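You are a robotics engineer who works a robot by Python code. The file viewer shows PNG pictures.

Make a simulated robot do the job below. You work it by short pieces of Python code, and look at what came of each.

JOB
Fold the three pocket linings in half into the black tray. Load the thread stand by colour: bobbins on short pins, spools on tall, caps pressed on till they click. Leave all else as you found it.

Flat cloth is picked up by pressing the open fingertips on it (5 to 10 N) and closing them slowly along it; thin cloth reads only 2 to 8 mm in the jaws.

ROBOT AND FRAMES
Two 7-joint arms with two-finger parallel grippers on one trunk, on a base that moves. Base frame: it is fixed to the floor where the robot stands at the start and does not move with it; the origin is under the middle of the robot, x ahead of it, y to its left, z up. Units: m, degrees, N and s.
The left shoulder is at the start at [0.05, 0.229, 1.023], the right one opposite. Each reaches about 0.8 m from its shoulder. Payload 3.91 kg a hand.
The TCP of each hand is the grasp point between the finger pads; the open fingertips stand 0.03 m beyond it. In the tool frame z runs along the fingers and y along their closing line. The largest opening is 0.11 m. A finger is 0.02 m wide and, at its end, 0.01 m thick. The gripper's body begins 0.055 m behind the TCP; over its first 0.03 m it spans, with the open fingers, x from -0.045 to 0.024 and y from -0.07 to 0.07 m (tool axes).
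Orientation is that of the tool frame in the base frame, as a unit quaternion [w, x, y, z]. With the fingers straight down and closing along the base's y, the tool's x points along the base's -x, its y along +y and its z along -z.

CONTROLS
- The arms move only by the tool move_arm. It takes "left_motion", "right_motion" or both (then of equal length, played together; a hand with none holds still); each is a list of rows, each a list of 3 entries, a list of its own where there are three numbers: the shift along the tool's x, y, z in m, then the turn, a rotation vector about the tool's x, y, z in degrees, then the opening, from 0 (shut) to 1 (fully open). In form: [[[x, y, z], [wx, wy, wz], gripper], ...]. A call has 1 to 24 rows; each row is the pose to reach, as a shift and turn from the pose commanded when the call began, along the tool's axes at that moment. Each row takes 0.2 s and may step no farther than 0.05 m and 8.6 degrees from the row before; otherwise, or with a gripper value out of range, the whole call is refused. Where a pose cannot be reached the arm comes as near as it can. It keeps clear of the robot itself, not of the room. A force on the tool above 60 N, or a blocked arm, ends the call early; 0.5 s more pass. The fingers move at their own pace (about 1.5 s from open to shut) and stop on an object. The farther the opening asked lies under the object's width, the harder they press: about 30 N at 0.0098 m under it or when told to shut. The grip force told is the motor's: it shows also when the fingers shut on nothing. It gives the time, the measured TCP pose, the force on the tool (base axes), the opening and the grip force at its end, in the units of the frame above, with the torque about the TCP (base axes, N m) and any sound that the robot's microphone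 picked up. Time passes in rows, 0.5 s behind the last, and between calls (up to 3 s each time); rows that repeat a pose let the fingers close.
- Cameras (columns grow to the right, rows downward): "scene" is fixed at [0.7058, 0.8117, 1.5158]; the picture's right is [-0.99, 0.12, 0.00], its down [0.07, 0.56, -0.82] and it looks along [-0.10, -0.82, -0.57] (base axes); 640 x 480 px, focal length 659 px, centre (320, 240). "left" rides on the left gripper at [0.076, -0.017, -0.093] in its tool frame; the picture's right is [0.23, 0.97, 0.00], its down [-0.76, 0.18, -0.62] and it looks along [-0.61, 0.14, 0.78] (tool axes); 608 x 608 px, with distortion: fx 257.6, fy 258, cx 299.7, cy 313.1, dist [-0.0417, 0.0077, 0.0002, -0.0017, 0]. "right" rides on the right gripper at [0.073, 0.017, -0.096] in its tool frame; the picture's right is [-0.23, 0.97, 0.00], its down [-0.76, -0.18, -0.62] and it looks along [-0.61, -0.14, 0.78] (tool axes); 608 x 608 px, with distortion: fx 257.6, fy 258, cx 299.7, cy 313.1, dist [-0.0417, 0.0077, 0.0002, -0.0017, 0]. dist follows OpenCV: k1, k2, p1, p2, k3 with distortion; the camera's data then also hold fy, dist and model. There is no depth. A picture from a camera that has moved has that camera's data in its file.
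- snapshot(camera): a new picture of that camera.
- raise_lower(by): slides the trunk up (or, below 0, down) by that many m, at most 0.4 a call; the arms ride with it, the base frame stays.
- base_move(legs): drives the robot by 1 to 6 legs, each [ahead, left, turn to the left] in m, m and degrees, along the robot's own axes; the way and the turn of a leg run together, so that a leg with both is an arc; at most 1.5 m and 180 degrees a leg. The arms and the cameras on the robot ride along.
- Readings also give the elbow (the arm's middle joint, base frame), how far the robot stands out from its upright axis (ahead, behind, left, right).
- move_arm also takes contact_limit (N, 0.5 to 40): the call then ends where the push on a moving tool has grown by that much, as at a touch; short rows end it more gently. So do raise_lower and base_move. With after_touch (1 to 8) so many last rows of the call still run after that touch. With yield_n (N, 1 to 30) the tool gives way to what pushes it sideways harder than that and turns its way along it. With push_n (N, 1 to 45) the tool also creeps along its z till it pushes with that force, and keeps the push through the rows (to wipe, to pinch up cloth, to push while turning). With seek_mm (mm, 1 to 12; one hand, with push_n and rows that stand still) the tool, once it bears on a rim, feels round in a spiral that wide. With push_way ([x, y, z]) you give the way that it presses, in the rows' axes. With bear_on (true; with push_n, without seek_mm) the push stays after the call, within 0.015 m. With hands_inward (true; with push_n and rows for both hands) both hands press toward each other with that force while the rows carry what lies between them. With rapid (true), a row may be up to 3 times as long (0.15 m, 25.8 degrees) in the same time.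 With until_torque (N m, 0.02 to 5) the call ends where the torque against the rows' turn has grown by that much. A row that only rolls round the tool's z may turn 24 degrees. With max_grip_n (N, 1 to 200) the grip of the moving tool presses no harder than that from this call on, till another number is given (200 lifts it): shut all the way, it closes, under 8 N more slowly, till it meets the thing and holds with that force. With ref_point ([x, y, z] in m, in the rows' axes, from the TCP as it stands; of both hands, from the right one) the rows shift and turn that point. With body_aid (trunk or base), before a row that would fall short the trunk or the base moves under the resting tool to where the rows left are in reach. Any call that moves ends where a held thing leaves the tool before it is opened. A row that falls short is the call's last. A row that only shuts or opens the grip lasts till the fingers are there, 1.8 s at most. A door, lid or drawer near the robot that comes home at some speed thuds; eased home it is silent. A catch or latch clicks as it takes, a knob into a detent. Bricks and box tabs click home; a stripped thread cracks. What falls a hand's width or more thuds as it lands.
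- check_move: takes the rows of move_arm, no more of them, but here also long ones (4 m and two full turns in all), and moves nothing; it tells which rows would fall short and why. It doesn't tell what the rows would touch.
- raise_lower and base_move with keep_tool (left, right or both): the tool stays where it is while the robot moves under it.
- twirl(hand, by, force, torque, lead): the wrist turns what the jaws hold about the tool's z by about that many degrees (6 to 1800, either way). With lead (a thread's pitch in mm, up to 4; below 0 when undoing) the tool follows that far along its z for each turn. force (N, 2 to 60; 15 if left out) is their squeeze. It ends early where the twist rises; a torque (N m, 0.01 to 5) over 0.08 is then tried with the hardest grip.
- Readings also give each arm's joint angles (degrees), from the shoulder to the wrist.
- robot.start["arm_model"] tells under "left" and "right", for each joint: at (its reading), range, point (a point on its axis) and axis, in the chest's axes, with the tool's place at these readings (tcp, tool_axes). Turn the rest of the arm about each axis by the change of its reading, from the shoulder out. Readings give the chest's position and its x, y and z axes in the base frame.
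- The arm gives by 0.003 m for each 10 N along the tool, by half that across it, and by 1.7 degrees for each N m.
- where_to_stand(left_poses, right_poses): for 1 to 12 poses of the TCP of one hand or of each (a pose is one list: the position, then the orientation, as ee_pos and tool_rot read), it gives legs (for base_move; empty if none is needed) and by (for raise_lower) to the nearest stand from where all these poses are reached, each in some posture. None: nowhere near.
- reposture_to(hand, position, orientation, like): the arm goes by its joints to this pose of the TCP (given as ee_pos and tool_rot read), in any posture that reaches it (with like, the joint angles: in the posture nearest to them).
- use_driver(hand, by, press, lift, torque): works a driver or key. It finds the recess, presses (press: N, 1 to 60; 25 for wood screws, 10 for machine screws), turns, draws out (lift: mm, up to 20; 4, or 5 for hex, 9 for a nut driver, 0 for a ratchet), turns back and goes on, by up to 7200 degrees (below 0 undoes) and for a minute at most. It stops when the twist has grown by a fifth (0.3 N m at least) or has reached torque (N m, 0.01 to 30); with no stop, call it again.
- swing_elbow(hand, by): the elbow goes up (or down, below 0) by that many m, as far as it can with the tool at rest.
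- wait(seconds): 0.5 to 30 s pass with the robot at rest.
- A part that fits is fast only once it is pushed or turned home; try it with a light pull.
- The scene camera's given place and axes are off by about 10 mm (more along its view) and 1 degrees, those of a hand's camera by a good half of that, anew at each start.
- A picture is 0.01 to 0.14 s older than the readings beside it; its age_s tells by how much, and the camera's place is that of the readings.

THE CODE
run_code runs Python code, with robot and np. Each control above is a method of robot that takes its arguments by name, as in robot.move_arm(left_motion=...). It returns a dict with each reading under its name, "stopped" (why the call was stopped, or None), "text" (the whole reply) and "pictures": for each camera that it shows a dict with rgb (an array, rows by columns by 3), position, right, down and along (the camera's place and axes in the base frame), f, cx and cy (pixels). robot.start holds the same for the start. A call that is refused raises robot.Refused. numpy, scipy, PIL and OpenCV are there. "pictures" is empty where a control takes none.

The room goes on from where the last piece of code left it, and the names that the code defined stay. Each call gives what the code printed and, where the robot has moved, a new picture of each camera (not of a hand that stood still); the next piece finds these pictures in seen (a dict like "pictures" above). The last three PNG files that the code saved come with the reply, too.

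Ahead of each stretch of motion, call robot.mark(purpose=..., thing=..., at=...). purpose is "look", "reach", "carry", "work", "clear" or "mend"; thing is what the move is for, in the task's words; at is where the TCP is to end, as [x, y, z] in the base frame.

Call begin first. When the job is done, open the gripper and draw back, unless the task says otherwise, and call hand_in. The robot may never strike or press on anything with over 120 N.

Request:
begin()

```text
The code runs in /workdir/runs/start0.
t: 0.0
left_ee_pos: [0.4016, 0.103, 0.9396]
left_tool_rot: [0.0, 0.003, 1.0, -0.003]
left_wrist_force: [0.0, 0.0, 0.0]
left_moment: [0.0, 0.0, 0.0]
left_width: 0.11
left_grasp_force: 0.1
left_joint angles: [83.2, 29.2, -61.6, 108.7, 92.5, -115.2, 78.2]
left_elbow: [0.3279, 0.3651, 0.9989]
right_ee_pos: [0.3527, -0.2162, 0.9307]
right_tool_rot: [-0.003, -0.004, 1.0, -0.002]
right_wrist_force: [0.0, 0.0, 0.0]
right_moment: [0.0, 0.0, 0.0]
right_width: 0.11
right_grasp_force: 0.1
right_joint angles: [77.7, 52.7, -54.8, 124.5, -81.3, 115.3, -108.9]
right_elbow: [0.2491, -0.466, 0.9909]
trunk travel left (down, up): [-0.243, 0.26]
robot x, y, heading: [0.0003, 0.0029, -0.1]
stands out: [0.45, 0.3, 0.44, 0.54]
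chest position: [0.0001, 0.0, 1.0228]
chest axes: [[1.0, 0.0, 0.0], [0.0, 1.0, 0.0], [0.0, 0.0, 1.0]]
at 0 s; pictures: scene, right, left
```

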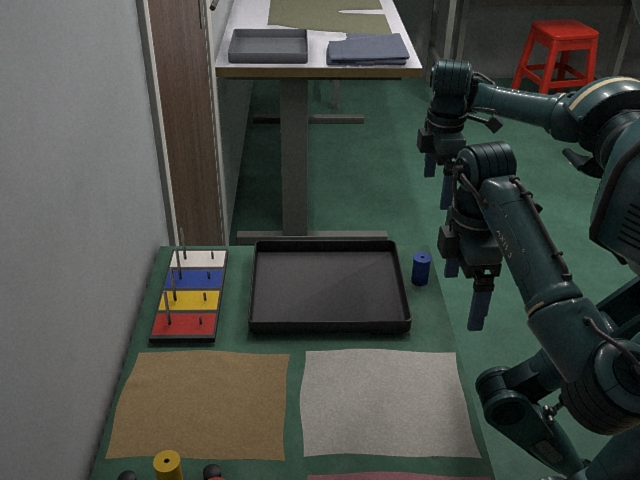

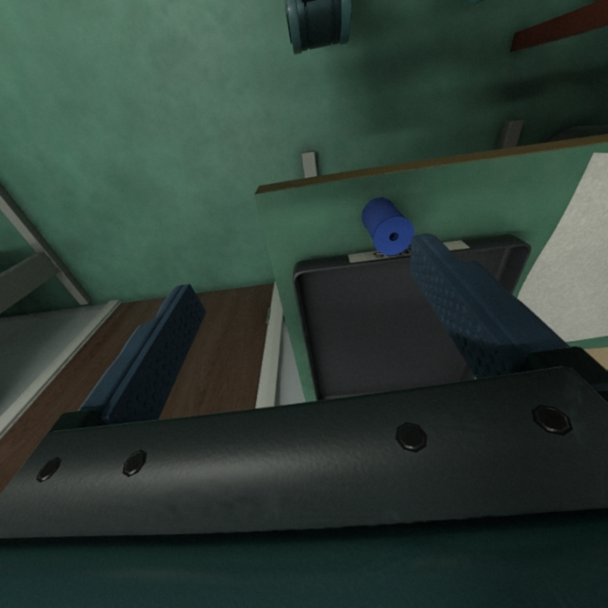

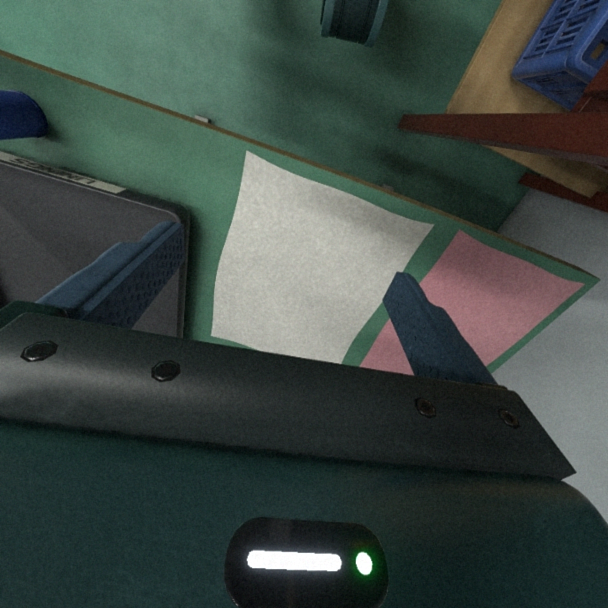

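```python
import numpy as np, cv2, os, json
from PIL import Image
s=robot.start
print(s.keys())
for k,v in s['pictures'].items():
    print(k,{a:(b if a!='rgb' else b.shape) for a,b in v.items()})
print(s['arm_model'])
print(os.listdir('.'))
im=Image.fromarray(s['pictures']['scene']['rgb'])
im.crop((80,220,520,480)).resize((1540,910),Image.LANCZOS).save('a.png')
im.crop((130,220,260,350)).resize((1040,1040),Image.LANCZOS).save('b.png')
```

```text
dict_keys(['stopped', 'text', 't', 'left_ee_pos', 'left_tool_rot', 'left_wrist_force', 'left_moment', 'left_width', 'left_grasp_force', 'left_joint angles', 'left_elbow', 'right_ee_pos', 'right_tool_rot', 'right_wrist_force', 'right_moment', 'right_width', 'right_grasp_force', 'right_joint angles', 'right_elbow', 'trunk travel left (down, up)', 'robot x, y, heading', 'stands out', 'chest position', 'chest axes', 'pictures', 'arm_model'])
scene {'position': array([0.7058, 0.8117, 1.5158]), 'right': array([-0.9925,  0.1221,  0.    ]), 'down': array([ 0.069 ,  0.5609, -0.825 ]), 'along': array([-0.1008, -0.8189, -0.5651]), 'f': 659.4, 'cx': 320.0, 'cy': 240.0, 'age_s': 0.068, 'rgb': (480, 640, 3)}
right {'position': array([ 0.2801, -0.2007,  1.0267]), 'right': array([ 0.2208,  0.9753, -0.0067]), 'down': array([ 0.7654, -0.169 ,  0.6209]), 'along': array([ 0.6045, -0.1423, -0.7838]), 'f': 257.6, 'cx': 299.7, 'cy': 313.1, 'fy': 258.0, 'dist': array([-0.0417,  0.0077,  0.0002, -0.0017,  0.    ]), 'model': 'radial', 'age_s': 0.034, 'rgb': (608, 608, 3)}
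left {'position': array([0.3244, 0.0871, 1.0334]), 'right': array([-0.2209,  0.9752, -0.0087]), 'down': array([0.7629, 0.1783, 0.6215]), 'along': array([ 0.6077,  0.1307, -0.7834]), 'f': 257.6, 'cx': 299.7, 'cy': 313.1, 'fy': 258.0, 'dist': array([-0.0417,  0.0077,  0.0002, -0.0017,  0.    ]), 'model': 'radial', 'age_s': 0.044, 'rgb': (608, 608, 3)}
{'left': {'at': [83.18, 29.23, -61.6, 108.71, 92.46, -115.25, 78.22], 'range': [[-66.0, 170.0], [-23.0, 147.0], [-147.0, 147.0], [2.0, 144.0], [-164.0, 164.0], [-115.0, 115.0], [-172.0, 172.0]], 'point': [[0.05, 0.1646, 0.0], [0.05, 0.229, 0.0], [0.1306, 0.2744, -0.0096], [0.3283, 0.365, -0.0237], [0.365, 0.2845, 0.0185], [0.4016, 0.1042, 0.1067], [0.4016, 0.1039, 0.0517]], 'axis': [[0.0, -1.0, 0.0], [0.1187, 0.0, 0.9929], [-0.8665, -0.4883, 0.1036], [0.1262, -0.4151, -0.901], [-0.1795, 0.8837, -0.4322], [-0.9801, -0.1983, 0.0016], [0.0004, 0.0065, 1.0]], 'slides': [False, False, False, False, False, False, False], 'tcp': [0.4016, 0.103, -0.0833], 'tool_axes': [[-1.0, 0.0059, 0.0003], [0.0059, 1.0, -0.0065], [-0.0004, -0.0065, -1.0]]}, 'right': {'at': [77.7, 52.71, -54.82, 124.54, -81.27, 115.3, -108.89], 'range': [[-66.0, 170.0], [-23.0, 147.0], [-147.0, 147.0], [2.0, 144.0], [-164.0, 164.0], [-115.0, 115.0], [-172.0, 172.0]], 'point': [[0.05, -0.1646, 0.0], [0.05, -0.229, 0.0], [0.1051, -0.303, -0.012], [0.2487, -0.4657, -0.0315], [0.2947, -0.3907, 0.0118], [0.3536, -0.2155, 0.098], [0.3534, -0.2157, 0.043]], 'axis': [[0.0, -1.0, 0.0], [-0.213, 0.0, -0.9771], [0.592, -0.7955, -0.129], [-0.2738, -0.3491, 0.8962], [0.2887, 0.859, 0.4228], [-0.9484, 0.3171, 0.0032], [-0.0046, -0.0038, -1.0]], 'slides': [False, False, False, False, False, False, False], 'tcp': [0.3528, -0.2162, -0.092], 'tool_axes': [[-1.0, -0.007, 0.0047], [-0.007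, 1.0, -0.0037], [-0.0046, -0.0038, -1.0]]}}
['now.json', '.link', '.new', '.mark', '.shown', 'printed.txt', 'pics']
at 0 s; pictures: a.png, b.png
```

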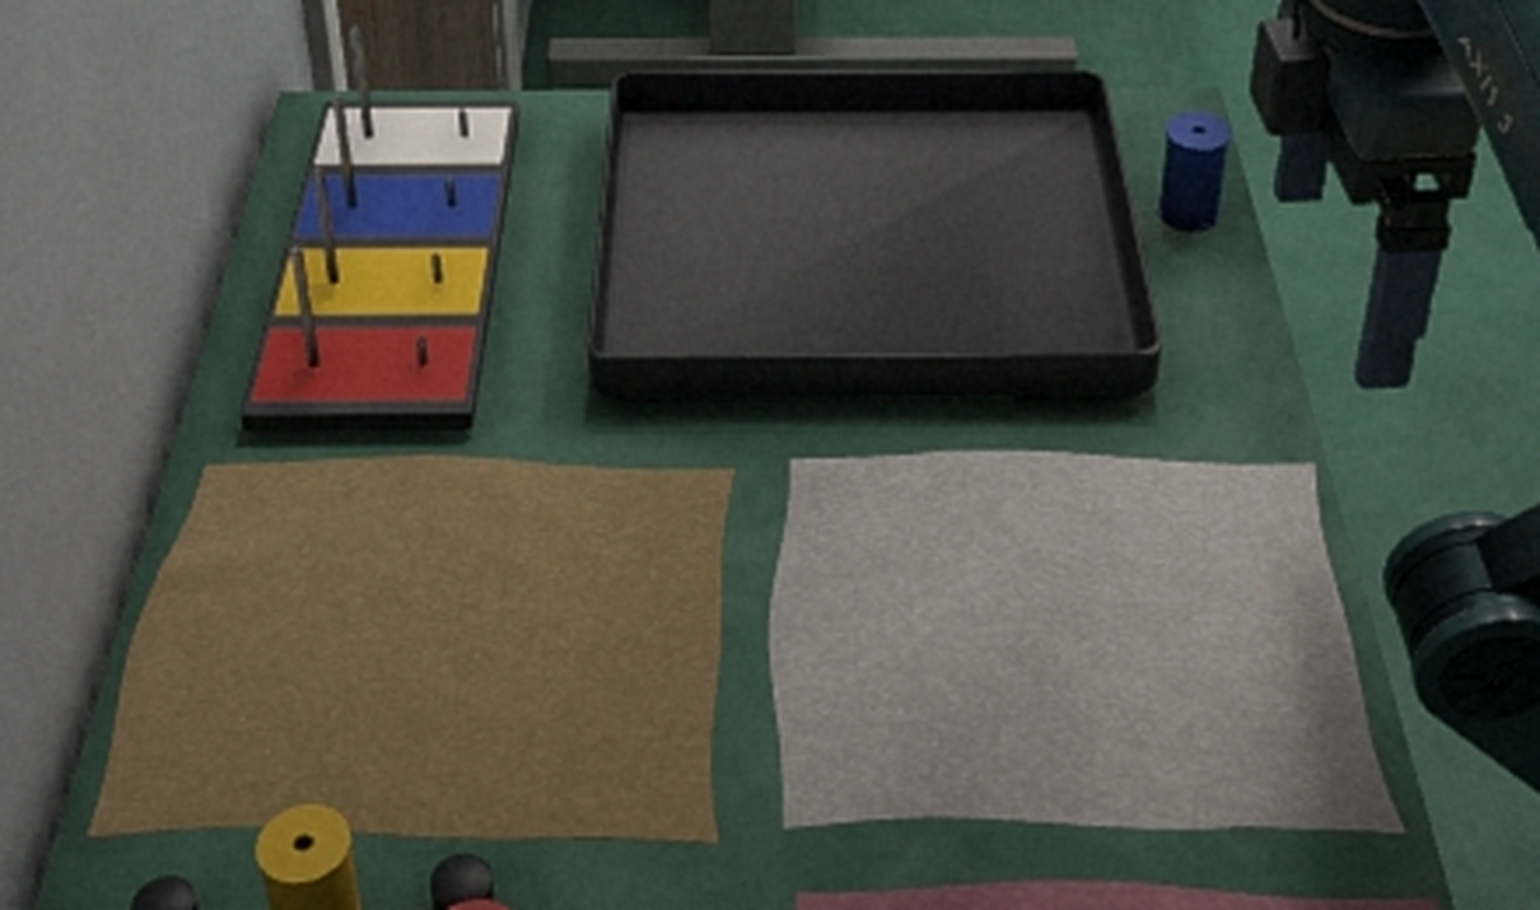

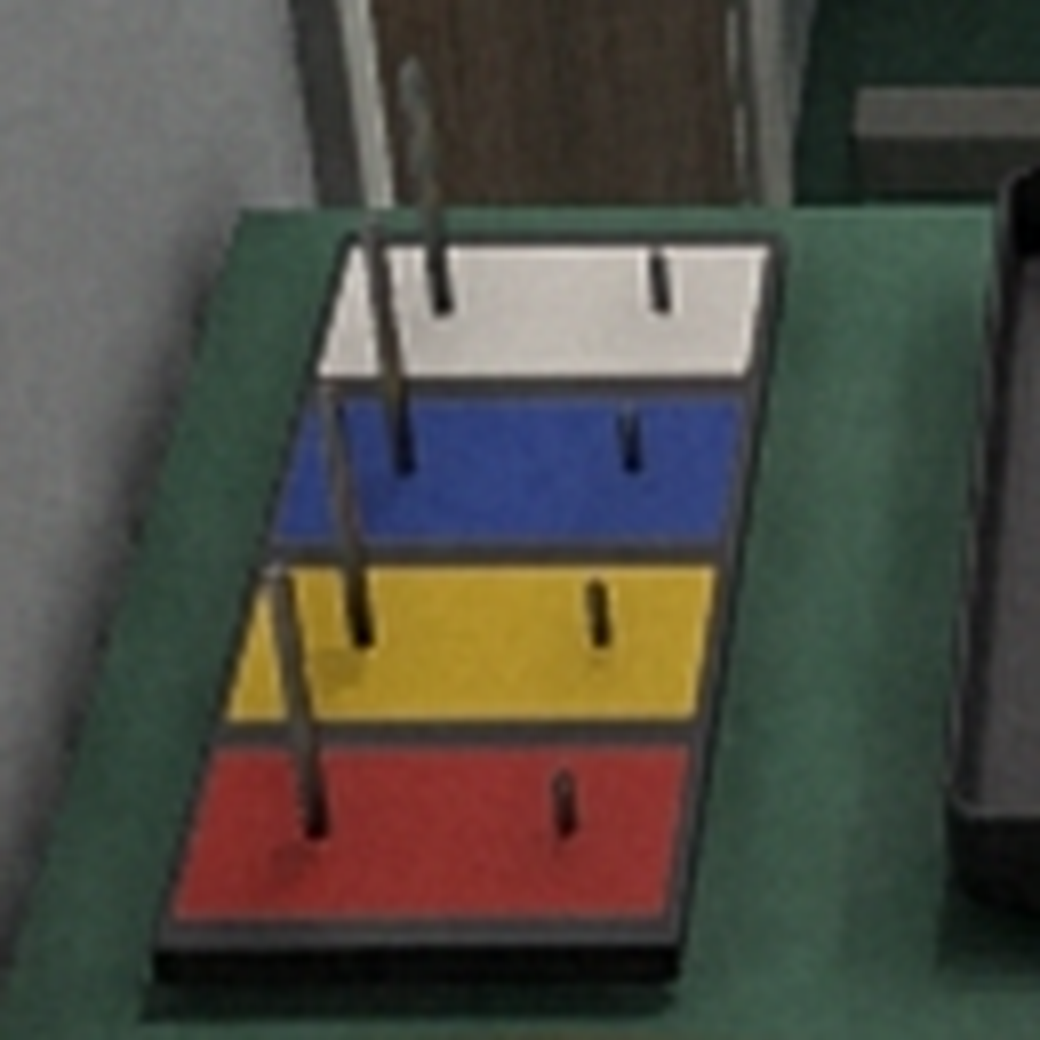

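```python
from scipy.spatial.transform import Rotation as Rot
def ray(c,u,v):
    if 'dist' in c and c.get('dist') is not None:
        K=np.array([[c['f'],0,c['cx']],[0,c.get('fy',c['f']),c['cy']],[0,0,1.]])
        p=cv2.undistortPointsIter(np.array([[[u,v]]],float),K,np.array(c['dist'],float),None,None,(3,100,1e-9))[0,0]
        x,y=p
    else:
        x=(u-c['cx'])/c['f']; y=(v-c['cy'])/c['f']
    d=np.array(c['along'])+x*np.array(c['right'])+y*np.array(c['down'])
    return np.array(c['position'],float),d/np.linalg.norm(d)
def onz(c,u,v,z):
    o,d=ray(c,u,v); return o+d*(z-o[2])/d[2]
def proj(c,P):
    P=np.atleast_2d(np.array(P,float))-np.array(c['position'])
    z=P@np.array(c['along']); x=P@np.array(c['right'])/z; y=P@np.array(c['down'])/z
    if 'dist' in c:
        k1,k2,p1,p2,k3=c['dist']; r2=x*x+y*y; g=1+k1*r2+k2*r2*r2+k3*r2**3
        x,y=x*g+2*p1*x*y+p2*(r2+2*x*x), y*g+p1*(r2+2*y*y)+2*p2*x*y
    return np.stack([c['cx']+c['f']*x,c['cy']+c.get('fy',c['f'])*y],1)
def tri(obs):
    A=np.zeros((3,3));b=np.zeros(3);rs=[]
    for c,u,v in obs:
        o,d=ray(c,u,v);M=np.eye(3)-np.outer(d,d);A+=M;b+=M@o;rs.append((o,M))
    p=np.linalg.solve(A,b)
    return p,[float(np.linalg.norm(M@(p-o))) for o,M in rs]
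np.set_printoptions(precision=4,suppress=True,linewidth=160)
P0=s['pictures'];S0,L0,R0=P0['scene'],P0['left'],P0['right']
print('white c1',tri([(S0,455.5,352),(L0,246.5,151)]))
print('white c2',tri([(S0,481,457.5),(L0,434,225)]))
print('white c3',tri([(S0,305.5,351),(L0,211,336)]))
print('spool top',tri([(S0,422,257),(R0,393.5,237)]))
print('table corner',tri([(S0,429,245),(R0,256,193)]))
print('white c1 R',tri([(S0,455.5,352),(R0,594,153)]),tri([(L0,246.5,151),(R0,594,153)]))
def crop(c,box,sc,name,gain=1.0):
    im=Image.fromarray(np.clip(c['rgb'].astype(float)*gain,0,255).astype(np.uint8)).crop(box)
    im.resize((int(im.width*sc),int(im.height*sc)),Image.BICUBIC).save(name)
crop(R0,(240,130,608,420),4,'a.png',1.4)
crop(L0,(0,40,608,400),2.6,'b.png',1.2)
crop(S0,(200,0,450,90),5,'c.png',1.2)
```

```text
white c1 (array([0.3731, 0.0346, 0.7264]), [0.006424291082140479, 0.006424291082140528])
white c2 (array([0.3993, 0.2549, 0.7388]), [0.009895360111494616, 0.009895360111494516])
white c3 (array([0.6312, 0.0092, 0.7382]), [0.0005407153206065039, 0.0005407153206066856])
spool top (array([ 0.393 , -0.1411,  0.8006]), [0.006555666982344349, 0.006555666982344315])
table corner (array([ 0.3413, -0.2657,  0.7373]), [0.006063820519623688, 0.006063820519623602])
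white c1 R (array([0.3763, 0.0585, 0.7516]), [0.01255055230907384, 0.012550552309073773]) (array([0.3603, 0.0455, 0.7703]), [0.0012757085502110382, 0.0012757085502109182])
at 0 s; pictures: a.png, b.png, c.png
```

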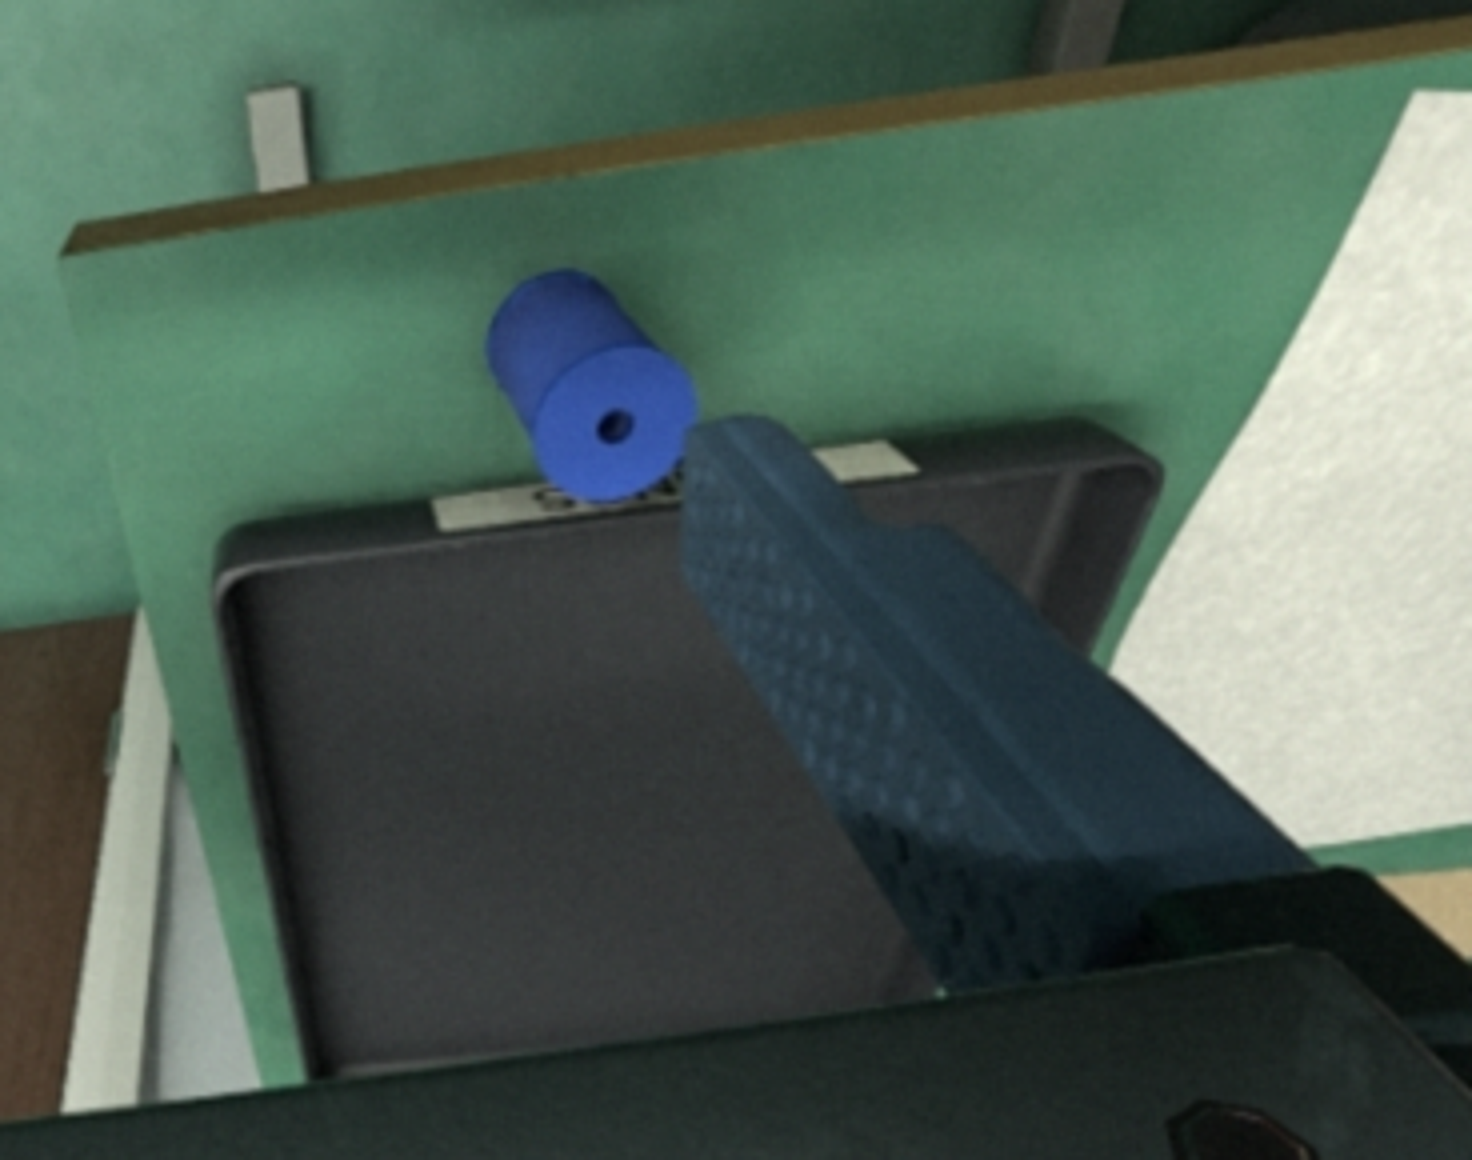

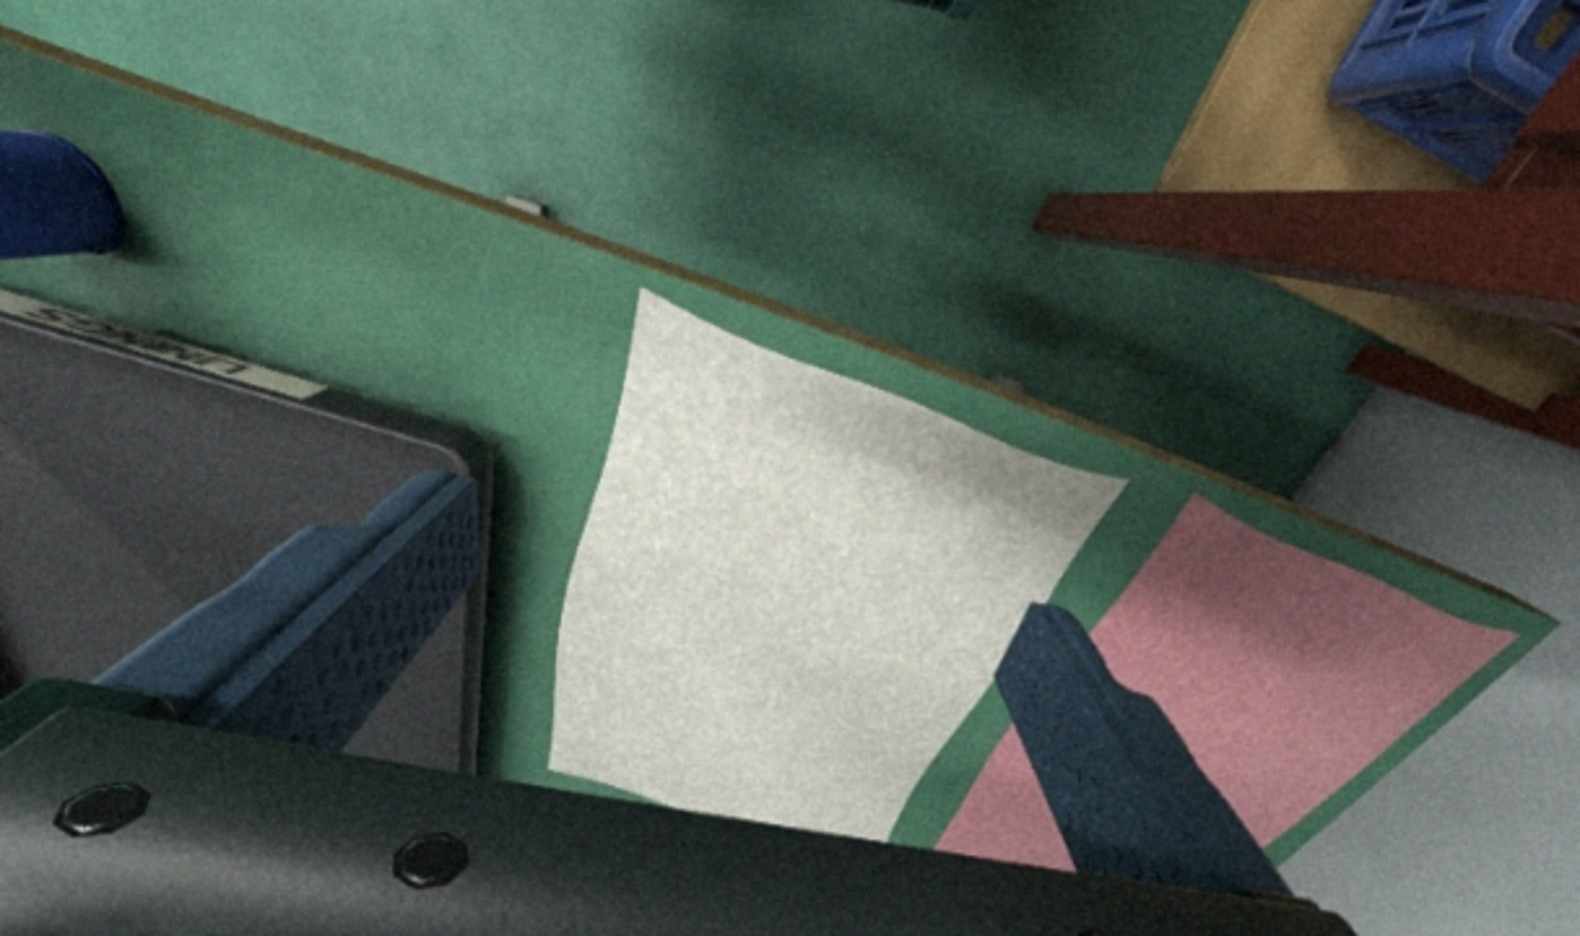

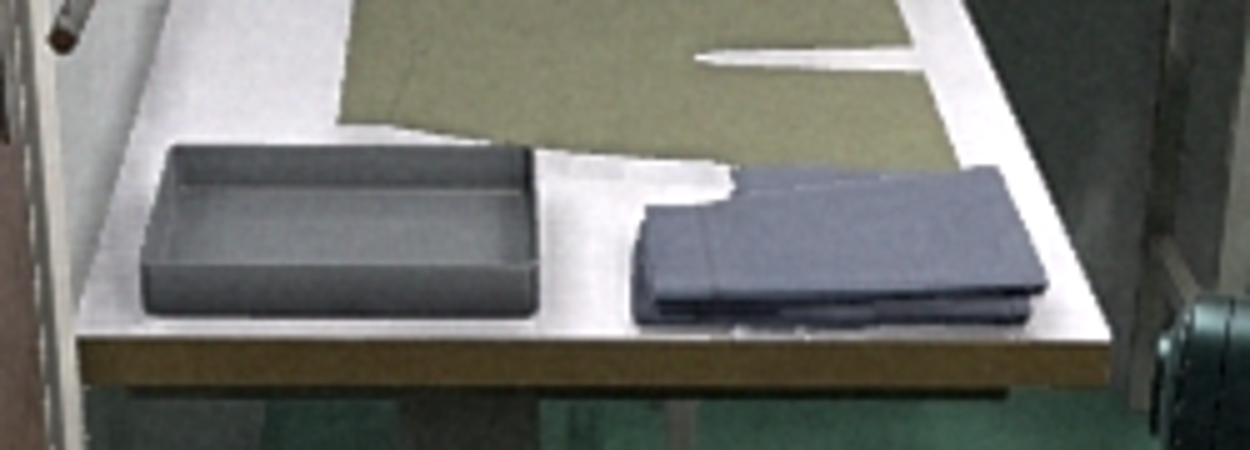

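```python
ZT=0.745
def ortho(c,z,x0=0.3,x1=1.0,y0=-0.35,y1=0.6,res=0.001):
    xs=np.arange(x1,x0,-res); ys=np.arange(y1,y0,-res)
    X,Y=np.meshgrid(xs,ys,indexing='ij')
    P=np.stack([X.ravel(),Y.ravel(),np.full(X.size,z)],1)
    uv=proj(c,P).astype(np.float32)
    bad=((P-c['position'])@c['along'])<0.02
    d=(P-c['position']); cosv=(d@c['along'])/np.linalg.norm(d,axis=1)
    uv[cosv<0.45]=-100
    im=cv2.remap(np.ascontiguousarray(c['rgb']),uv[:,0].reshape(X.shape),uv[:,1].reshape(X.shape),cv2.INTER_CUBIC)
    return im
def grid(im,x0=0.3,x1=1.0,y0=-0.35,y1=0.6,res=0.001,step=0.1):
    im=im.copy()
    for x in np.arange(np.ceil(x0/step)*step,x1,step):
        r=int(round((x1-x)/res)); cv2.line(im,(0,r),(im.shape[1],r),(255,255,0),1); cv2.putText(im,'%.2f'%x,(2,r-2),0,0.45,(255,255,0),1)
    for y in np.arange(np.ceil(y0/step)*step,y1,step):
        r=int(round((y1-y)/res)); cv2.line(im,(r,0),(r,im.shape[0]),(255,255,0),1); cv2.putText(im,'%.2f'%y,(r+2,12),0,0.45,(255,255,0),1)
    return im
for n,c in (('a',S0),('b',L0),('c',R0)):
    Image.fromarray(grid(ortho(c,ZT))).save(n+'.png')
```

```text
at 0 s; pictures: a.png, b.png, c.png
```

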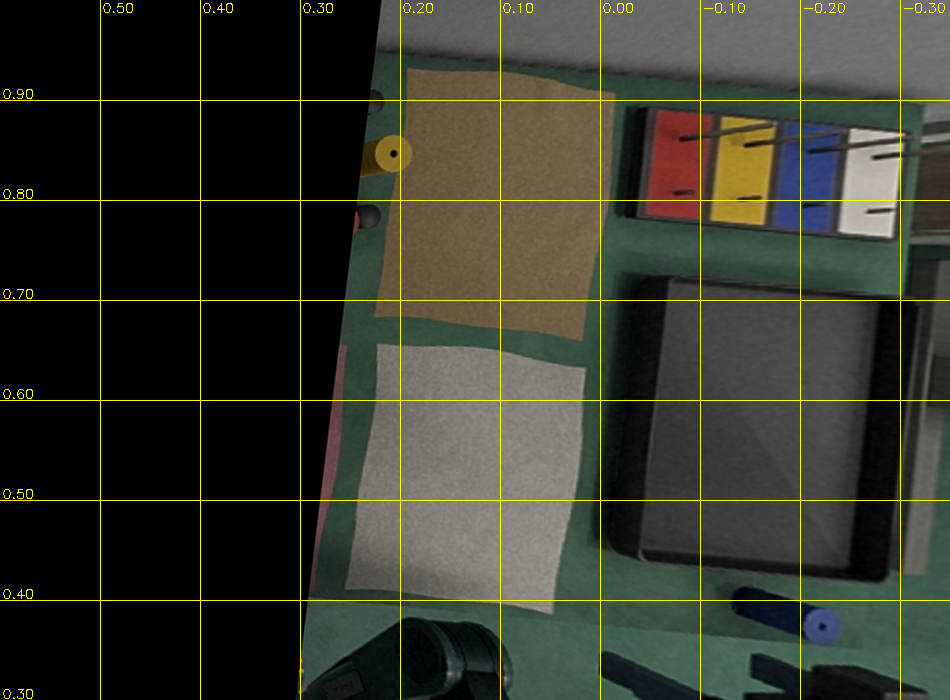

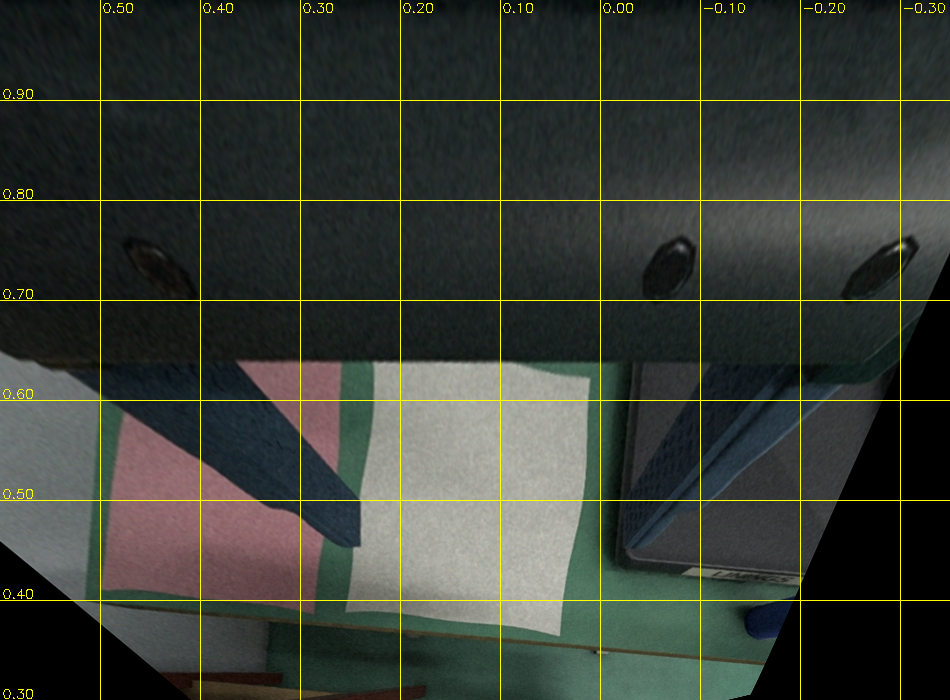

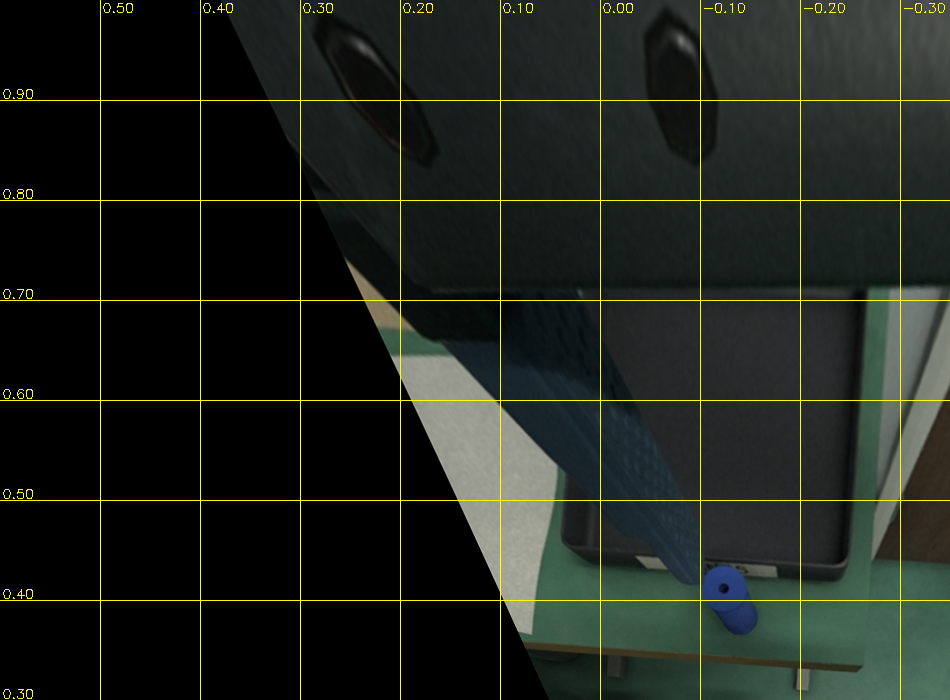

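```python
print('knee',tri([(L0,352,42),(R0,322,47)]), tri([(L0,352,30),(R0,320,30),(S0,495,388)]))
print('foot R',onz(R0,308,153,0.03),onz(R0,514,122,0.03),onz(L0,202,118,0.03),onz(L0,385,185,0.03))
print('red leg',onz(L0,400,122,0.0),onz(R0,512,42,0.0))
print('wall/floor',onz(L0,500,190,0),onz(L0,528,150,0), 'board',onz(L0,446,112,0),onz(L0,480,42,0))
crop(S0,(400,40,640,480),2.4,'a.png',1.6)
crop(L0,(300,0,608,300),4,'b.png',1.6)
crop(R0,(240,0,608,200),4,'c.png',1.6)
import inspect
print([m for m in dir(robot) if not m.startswith('_')])
print(open('now.json').read()[:600])
```

```text
knee (array([ 0.3153, -0.0643,  1.11  ]), [0.1454770520187231, 0.1454770520187231]) (array([ 0.2306, -0.0201,  0.5669]), [0.14874633410227434, 0.14215119580784422, 0.033218168265797786])
foot R [ 0.3897 -0.2034  0.03  ] [0.4393 0.4589 0.03  ] [ 0.4046 -0.2198  0.03  ] [0.4598 0.4241 0.03  ]
red leg [0.2729 0.4042 0.    ] [0.2424 0.4239 0.    ]
wall/floor [0.3739 0.8678 0.    ] [0.2361 0.8771 0.    ] board [0.2122 0.5376 0.    ] [0.043  0.5457 0.    ]
['Refused', 'start']
{"scene": "pics/001_scene", "right": "pics/001_right", "left": "pics/001_left"}
at 0 s; pictures: a.png, b.png, c.png
```

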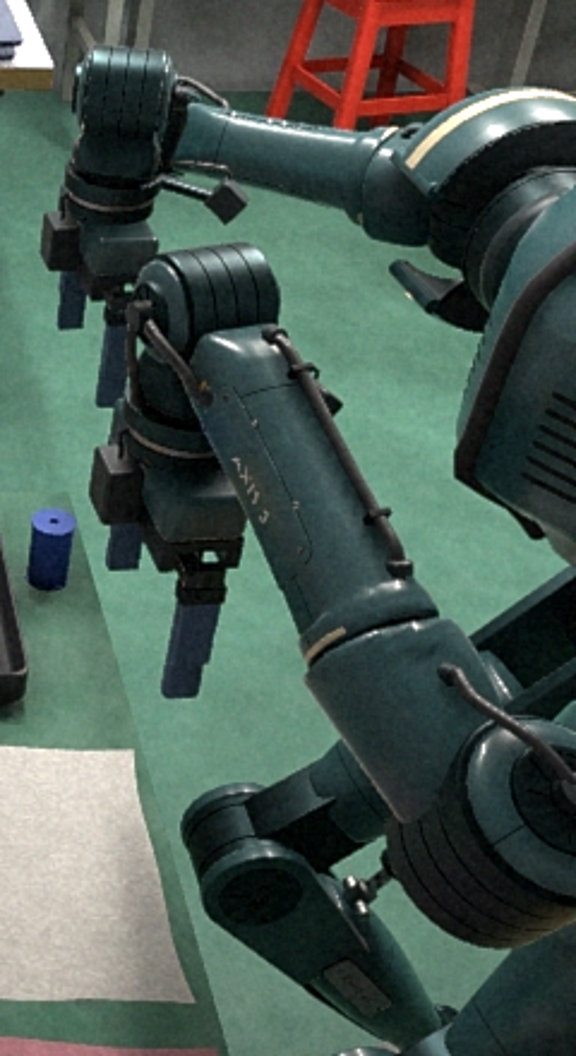

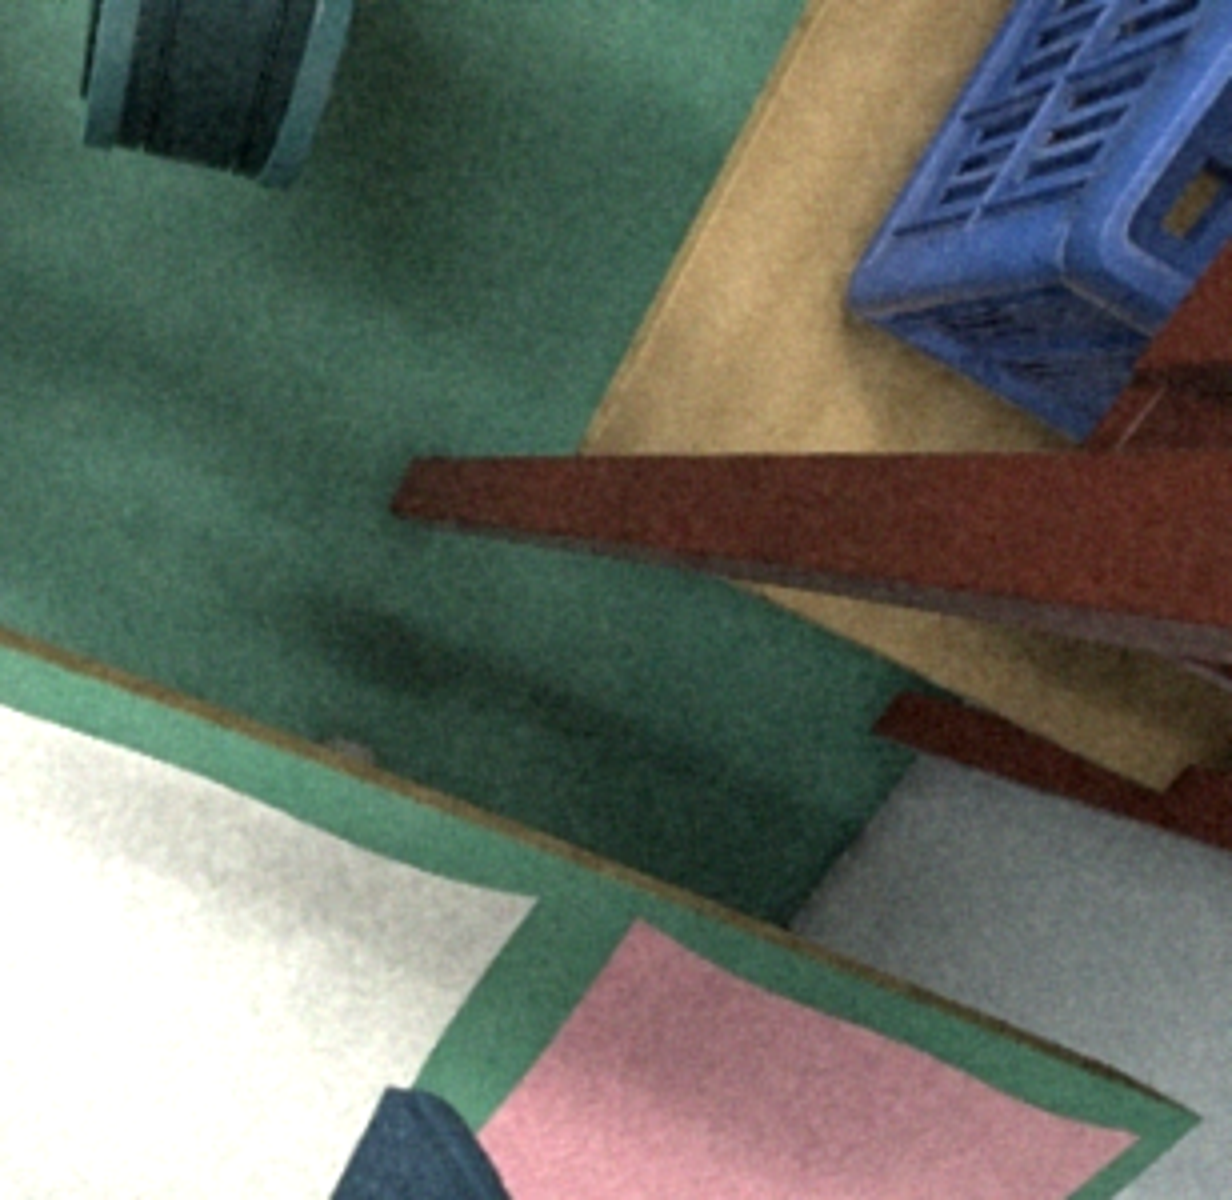

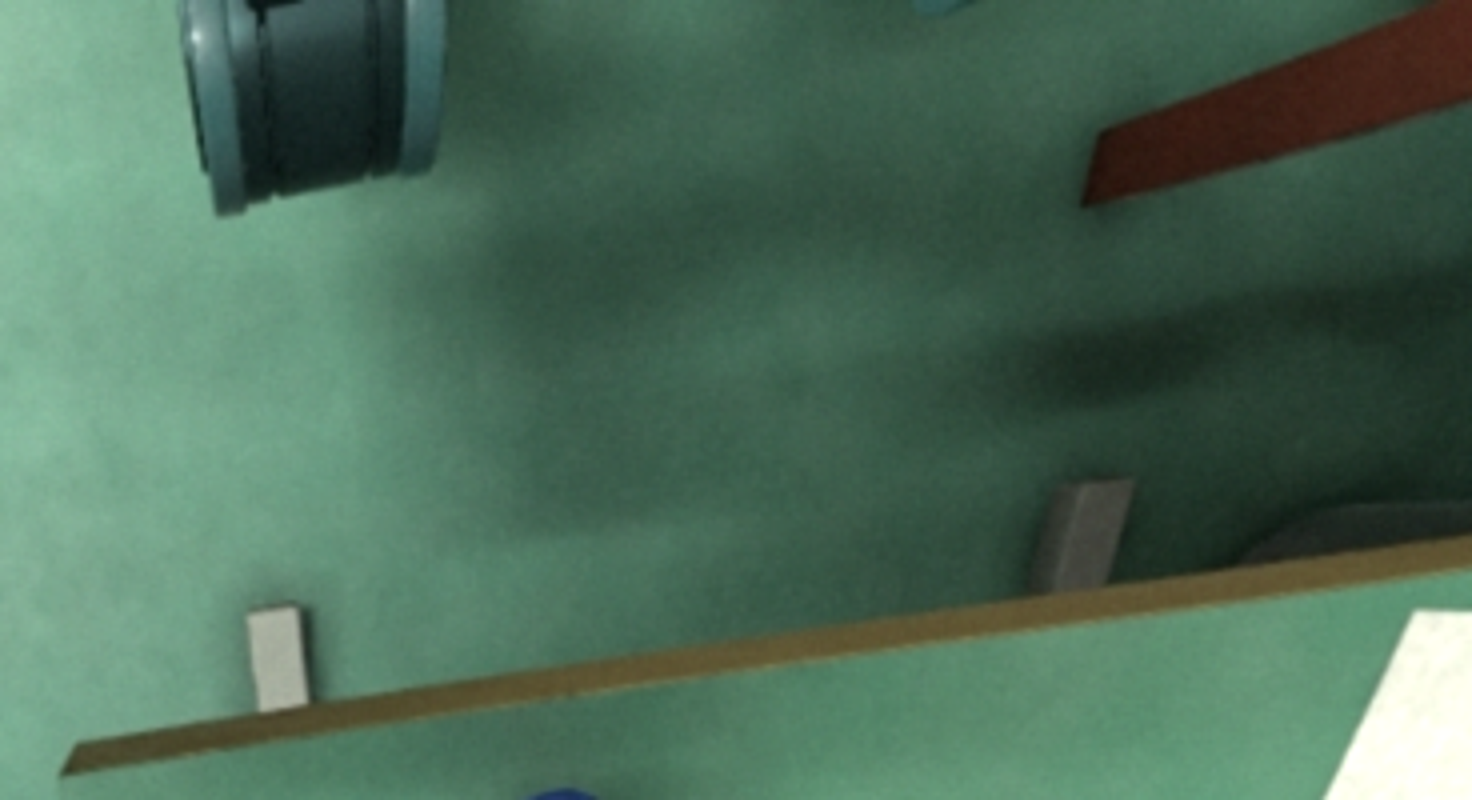

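```python
print('lknee',tri([(L0,352,25),(S0,497,392)]))
def Rdown(yaw=0,tilt=0,lean=None):
    # fingers down; yaw about base z (0: camera toward the robot). tilt: fingers point forward (+tool -x) by deg
    R=np.array([[-1,0,0],[0,1,0],[0,0,-1.]])
    return Rot.from_euler('z',yaw,degrees=True).as_matrix()@Rot.from_euler('y',-tilt,degrees=True).as_matrix()@R
def quat(R):
    q=Rot.from_matrix(R).as_quat(); return [float(q[3]),float(q[0]),float(q[1]),float(q[2])]
def Rq(q): return Rot.from_quat([q[1],q[2],q[3],q[0]]).as_matrix()
def pose(p,R): return [float(x) for x in p]+quat(R)
def wts(l=None,r=None):
    kw={}
    if l: kw['left_poses']=l
    if r: kw['right_poses']=r
    try:
        o=robot.where_to_stand(**kw); return o['text']
    except Exception as e: return str(e)
print('white',wts([pose([0.525,0.21,0.775],Rdown(-95))],[pose([0.51,0.06,0.775],Rdown(85))]))
print('pink',wts([pose([0.54,0.455,0.775],Rdown(-95))],[pose([0.525,0.30,0.775],Rdown(85))]))
print('tan',wts([pose([0.80,0.18,0.775],Rdown(-95))],[pose([0.785,0.03,0.775],Rdown(85))]))
print('stand',wts(None,[pose([0.85,-0.2,0.88],Rdown(0))]))
print('stand L',wts([pose([0.85,-0.2,0.88],Rdown(0))]))
print('items L',wts([pose([0.88,0.35,0.78],Rdown(0))]))
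```

```text
lknee (array([0.2887, 0.1062, 0.7027]), [0.037108594970152106, 0.037108594970152])
white legs: [[0.075, 0.075, 0.0]]
by: 0.0
pink legs: [[0.15, 0.075, 0.0], [0.0, 0.0, 30.0]]
by: 0.0
tan legs: [[0.225, 0.075, 0.0]]
by: 0.0
stand legs: [[0.15, 0.0, 0.0], [0.0, 0.0, 60.0]]
by: 0.0
stand L legs: [[0.375, -0.6, 0.0]]
by: 0.0
items L legs: [[0.15, 0.075, 0.0], [0.0, 0.0, -60.0]]
by: 0.0
at 0 s; pictures: scene
```

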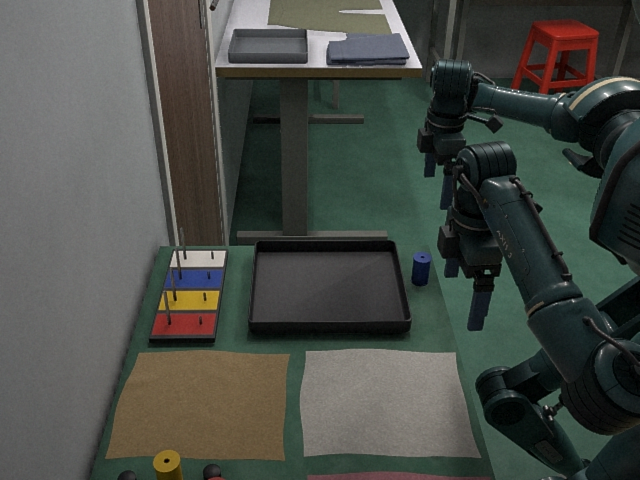

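```python
from scipy.optimize import least_squares
AM=s['arm_model']
def fk(h,q,full=False):
    m=AM[h];R=np.eye(3);t=np.zeros(3);pts=[]
    for i in range(7):
        a=np.array(m['axis'][i]);a=a/np.linalg.norm(a);p=np.array(m['point'][i])
        pts.append(R@p+t)
        Ri=Rot.from_rotvec(a*np.radians(q[i]-m['at'][i])).as_matrix()
        t=t+R@(p-Ri@p);R=R@Ri
    P=R@np.array(m['tcp'])+t;RT=R@np.array(m['tool_axes']).T
    return (P,RT,pts) if full else (P,RT)
def ik(h,p,R,base=(0,0,0,1.0228),q0=None,w=0.0005):
    Rb=Rot.from_euler('z',base[2],degrees=True).as_matrix();tb=np.array([base[0],base[1],base[3]])
    pc=Rb.T@(np.array(p)-tb);Rc=Rb.T@R
    rg=np.array(AM[h]['range']);q0=np.clip(np.array(AM[h]['at'] if q0 is None else q0,float),rg[:,0]+1.1,rg[:,1]-1.1)
    def f(q):
        P,RT=fk(h,q)
        return np.r_[(P-pc)*10,Rot.from_matrix(RT@Rc.T).as_rotvec()*2,np.radians(q-q0)*w*10]
    o=least_squares(f,q0,bounds=(rg[:,0]+1,rg[:,1]-1),x_scale=50,max_nfev=60)
    P,RT,pts=fk(h,o.x,True)
    return o.x,np.linalg.norm(P-pc),np.degrees(Rot.from_matrix(RT@Rc.T).magnitude()),Rb@pts[3]+tb
def Rcl(yaw,tilt=0):
    # closing line along the cloth's long axis; fingers lean forward by tilt
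    return Rot.from_euler('z',yaw,degrees=True).as_matrix()@Rot.from_euler('y',-tilt,degrees=True).as_matrix()@Rdown(-90)
T={'white':([0.525,0.22,0.775],[0.51,0.05,0.775],0),'pink':([0.54,0.465,0.775],[0.525,0.295,0.775],0),'tan':([0.80,0.19,0.775],[0.785,0.02,0.775],0),
   'trayhi':([0.67,-0.06,0.93],[0.655,-0.23,0.93],0),'traylo':([0.54,-0.05,0.78],[0.525,-0.22,0.78],30)}
for base in [(0.22,0.075,0,1.08),(0.22,0.075,-5,1.12),(0.15,0.075,0,1.08),(0.18,0.09,25,1.08)]:
    print(base)
    for k,(l,r,t) in T.items():
        for h,p in (('left',l),('right',r)):
            q,e,er,el=ik(h,p,Rcl(-5,t),base)
            print('  ',k,h,np.round(q),round(e,4),round(er,1),np.round(el,2))
```

```text
(0.22, 0.075, 0, 1.08)
   white left [ 67.  47. -91. 130.  66. -87. -10.] 0.0 0.0 [0.48 0.52 0.99]
   white right [  42.   18.  -70.  121. -130.  112.    2.] 0.0 0.0 [ 0.48 -0.23  0.86]
   pink left [ 61.  88. -83. 121.  77. -71. -60.] 0.0 0.0 [0.3  0.61 1.07]
   pink right [  66.  -22.  -90.   72. -114.   90.    9.] 0.0072 2.0 [ 0.53 -0.02  0.96]
   tan left [ 74.  16. -83.  57.  76. -84. -54.] 0.0 0.0 [0.56 0.37 1.  ]
   tan right [  69.    8.  -72.   57. -116.   90.  -40.] 0.0 0.0 [ 0.56 -0.18  0.97]
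   trayhi left [  87.  -12.  -78.   62.   82. -100.  -21.] 0.0 0.0 [0.57 0.22 1.07]
   trayhi right [ 70.  60. -57. 107. -95. 107. -41.] 0.0 0.0 [ 0.43 -0.41  1.03]
   traylo left [  80.  -12. -109.  103.   49.  -89.   27.] 0.0 0.0 [0.56 0.22 1.02]
   traylo right [  51.   85.  -90.  143. -155.   62.   -9.] 0.012 1.4 [ 0.31 -0.46  1.05]
(0.22, 0.075, -5, 1.12)
   white left [ 60.  52. -93. 130.  58. -82.  -9.] 0.0 0.0 [0.49 0.51 1.02]
   white right [  41.   15.  -75.  114. -135.  106.   -5.] 0.0 0.0 [ 0.45 -0.24  0.89]
   pink left [ 56.  92. -89. 120.  73. -61. -58.] 0.0 0.0 [0.32 0.61 1.12]
   pink right [  56.  -22.  -90.   71. -124.   86.    3.] 0.0208 5.6 [ 0.49 -0.04  0.97]
   tan left [ 70.  23. -83.  62.  75. -80. -51.] 0.0 0.0 [0.57 0.38 1.02]
   tan right [  68.   -3.  -76.   41. -115.   83.  -47.] 0.0 0.0 [ 0.54 -0.15  1.01]
   trayhi left [ 83.  -5. -80.  70.  80. -97. -17.] 0.0 0.0 [0.59 0.23 1.09]
   trayhi right [  67.   52.  -60.  103. -101.  104.  -44.] 0.0 0.0 [ 0.42 -0.41  1.05]
   traylo left [  78.   -9. -115.  102.   46.  -86.   32.] 0.0 0.0 [0.58 0.21 1.05]
   traylo right [  25.   74.  -67.  138. -161.   65.  -15.] 0.0 0.0 [ 0.27 -0.45  1.03]
(0.15, 0.075, 0, 1.08)
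   white left [ 65.  43. -84. 117.  69. -88. -22.] 0.0 0.0 [0.42 0.5  0.98]
   white right [  48.   17.  -67.  109. -127.  108.   -8.] 0.0 0.0 [ 0.43 -0.23  0.89]
   pink left [ 61.  76. -79. 107.  79. -76. -63.] 0.0 0.0 [0.28 0.6  1.04]
   pink right [  70.  -22.  -90.   60. -110.   84.   -2.] 0.0107 2.9 [ 0.46 -0.02  0.99]
   tan left [ 78.  -7. -78.   8.  75. -79. -80.] 0.0055 1.5 [0.5  0.25 1.02]
   tan right [  78.  -13.  -80.    8. -104.   79.  -65.] 0.0052 1.4 [ 0.49 -0.07  1.02]
   trayhi left [ 91. -22. -78.  33.  80. -97. -41.] 0.0 0.0 [0.48 0.17 1.09]
   trayhi right [  74.   49.  -59.   89. -101.  108.  -50.] 0.0 0.0 [ 0.41 -0.38  1.03]
   traylo left [  82.   -8. -108.   94.   51.  -81.   17.] 0.0 0.0 [0.5  0.24 1.03]
   traylo right [  36.   76.  -64.  134. -147.   67.  -18.] 0.0 0.0 [ 0.26 -0.45  1.01]
(0.18, 0.09, 25, 1.08)
   white left [ 73.  11. -93. 100.  72. -87. -31.] 0.0 0.0 [0.38 0.48 0.99]
   white right [  32.   48.  -56.  136. -125.  105.   12.] 0.0 0.0 [ 0.53 -0.24  0.9 ]
   pink left [ 71.  40. -84.  92.  75. -84. -68.] 0.0 0.0 [0.27 0.59 1.  ]
   pink right [  53.    5.  -69.   91. -128.  105.   14.] 0.0 0.0 [0.55 0.   0.9 ]
   tan left [ 77. -22. -90.  24.  80. -69. -73.] 0.0497 12.6 [0.43 0.31 1.02]
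   tan right [  58.   47.  -61.   81. -112.   91.  -32.] 0.0 0.0 [ 0.59 -0.21  0.97]
   trayhi left [ 95. -22. -90.  65.  94. -71. -33.] 0.0761 19.6 [0.44 0.31 1.1 ]
   trayhi right [ 74. 104. -69. 115. -84.  93. -48.] 0.0 0.0 [ 0.4 -0.4  1.1]
   traylo left [ 45. -22. -90.  87.  18. -88. -21.] 0.0195 5.3 [0.36 0.28 0.88]
   traylo right [  71.  127. -124.  143. -163.   39.  -10.] 0.0179 2.9 [ 0.28 -0.4   1.12]
at 0 s; pictures: none, as the robot has not moved
```

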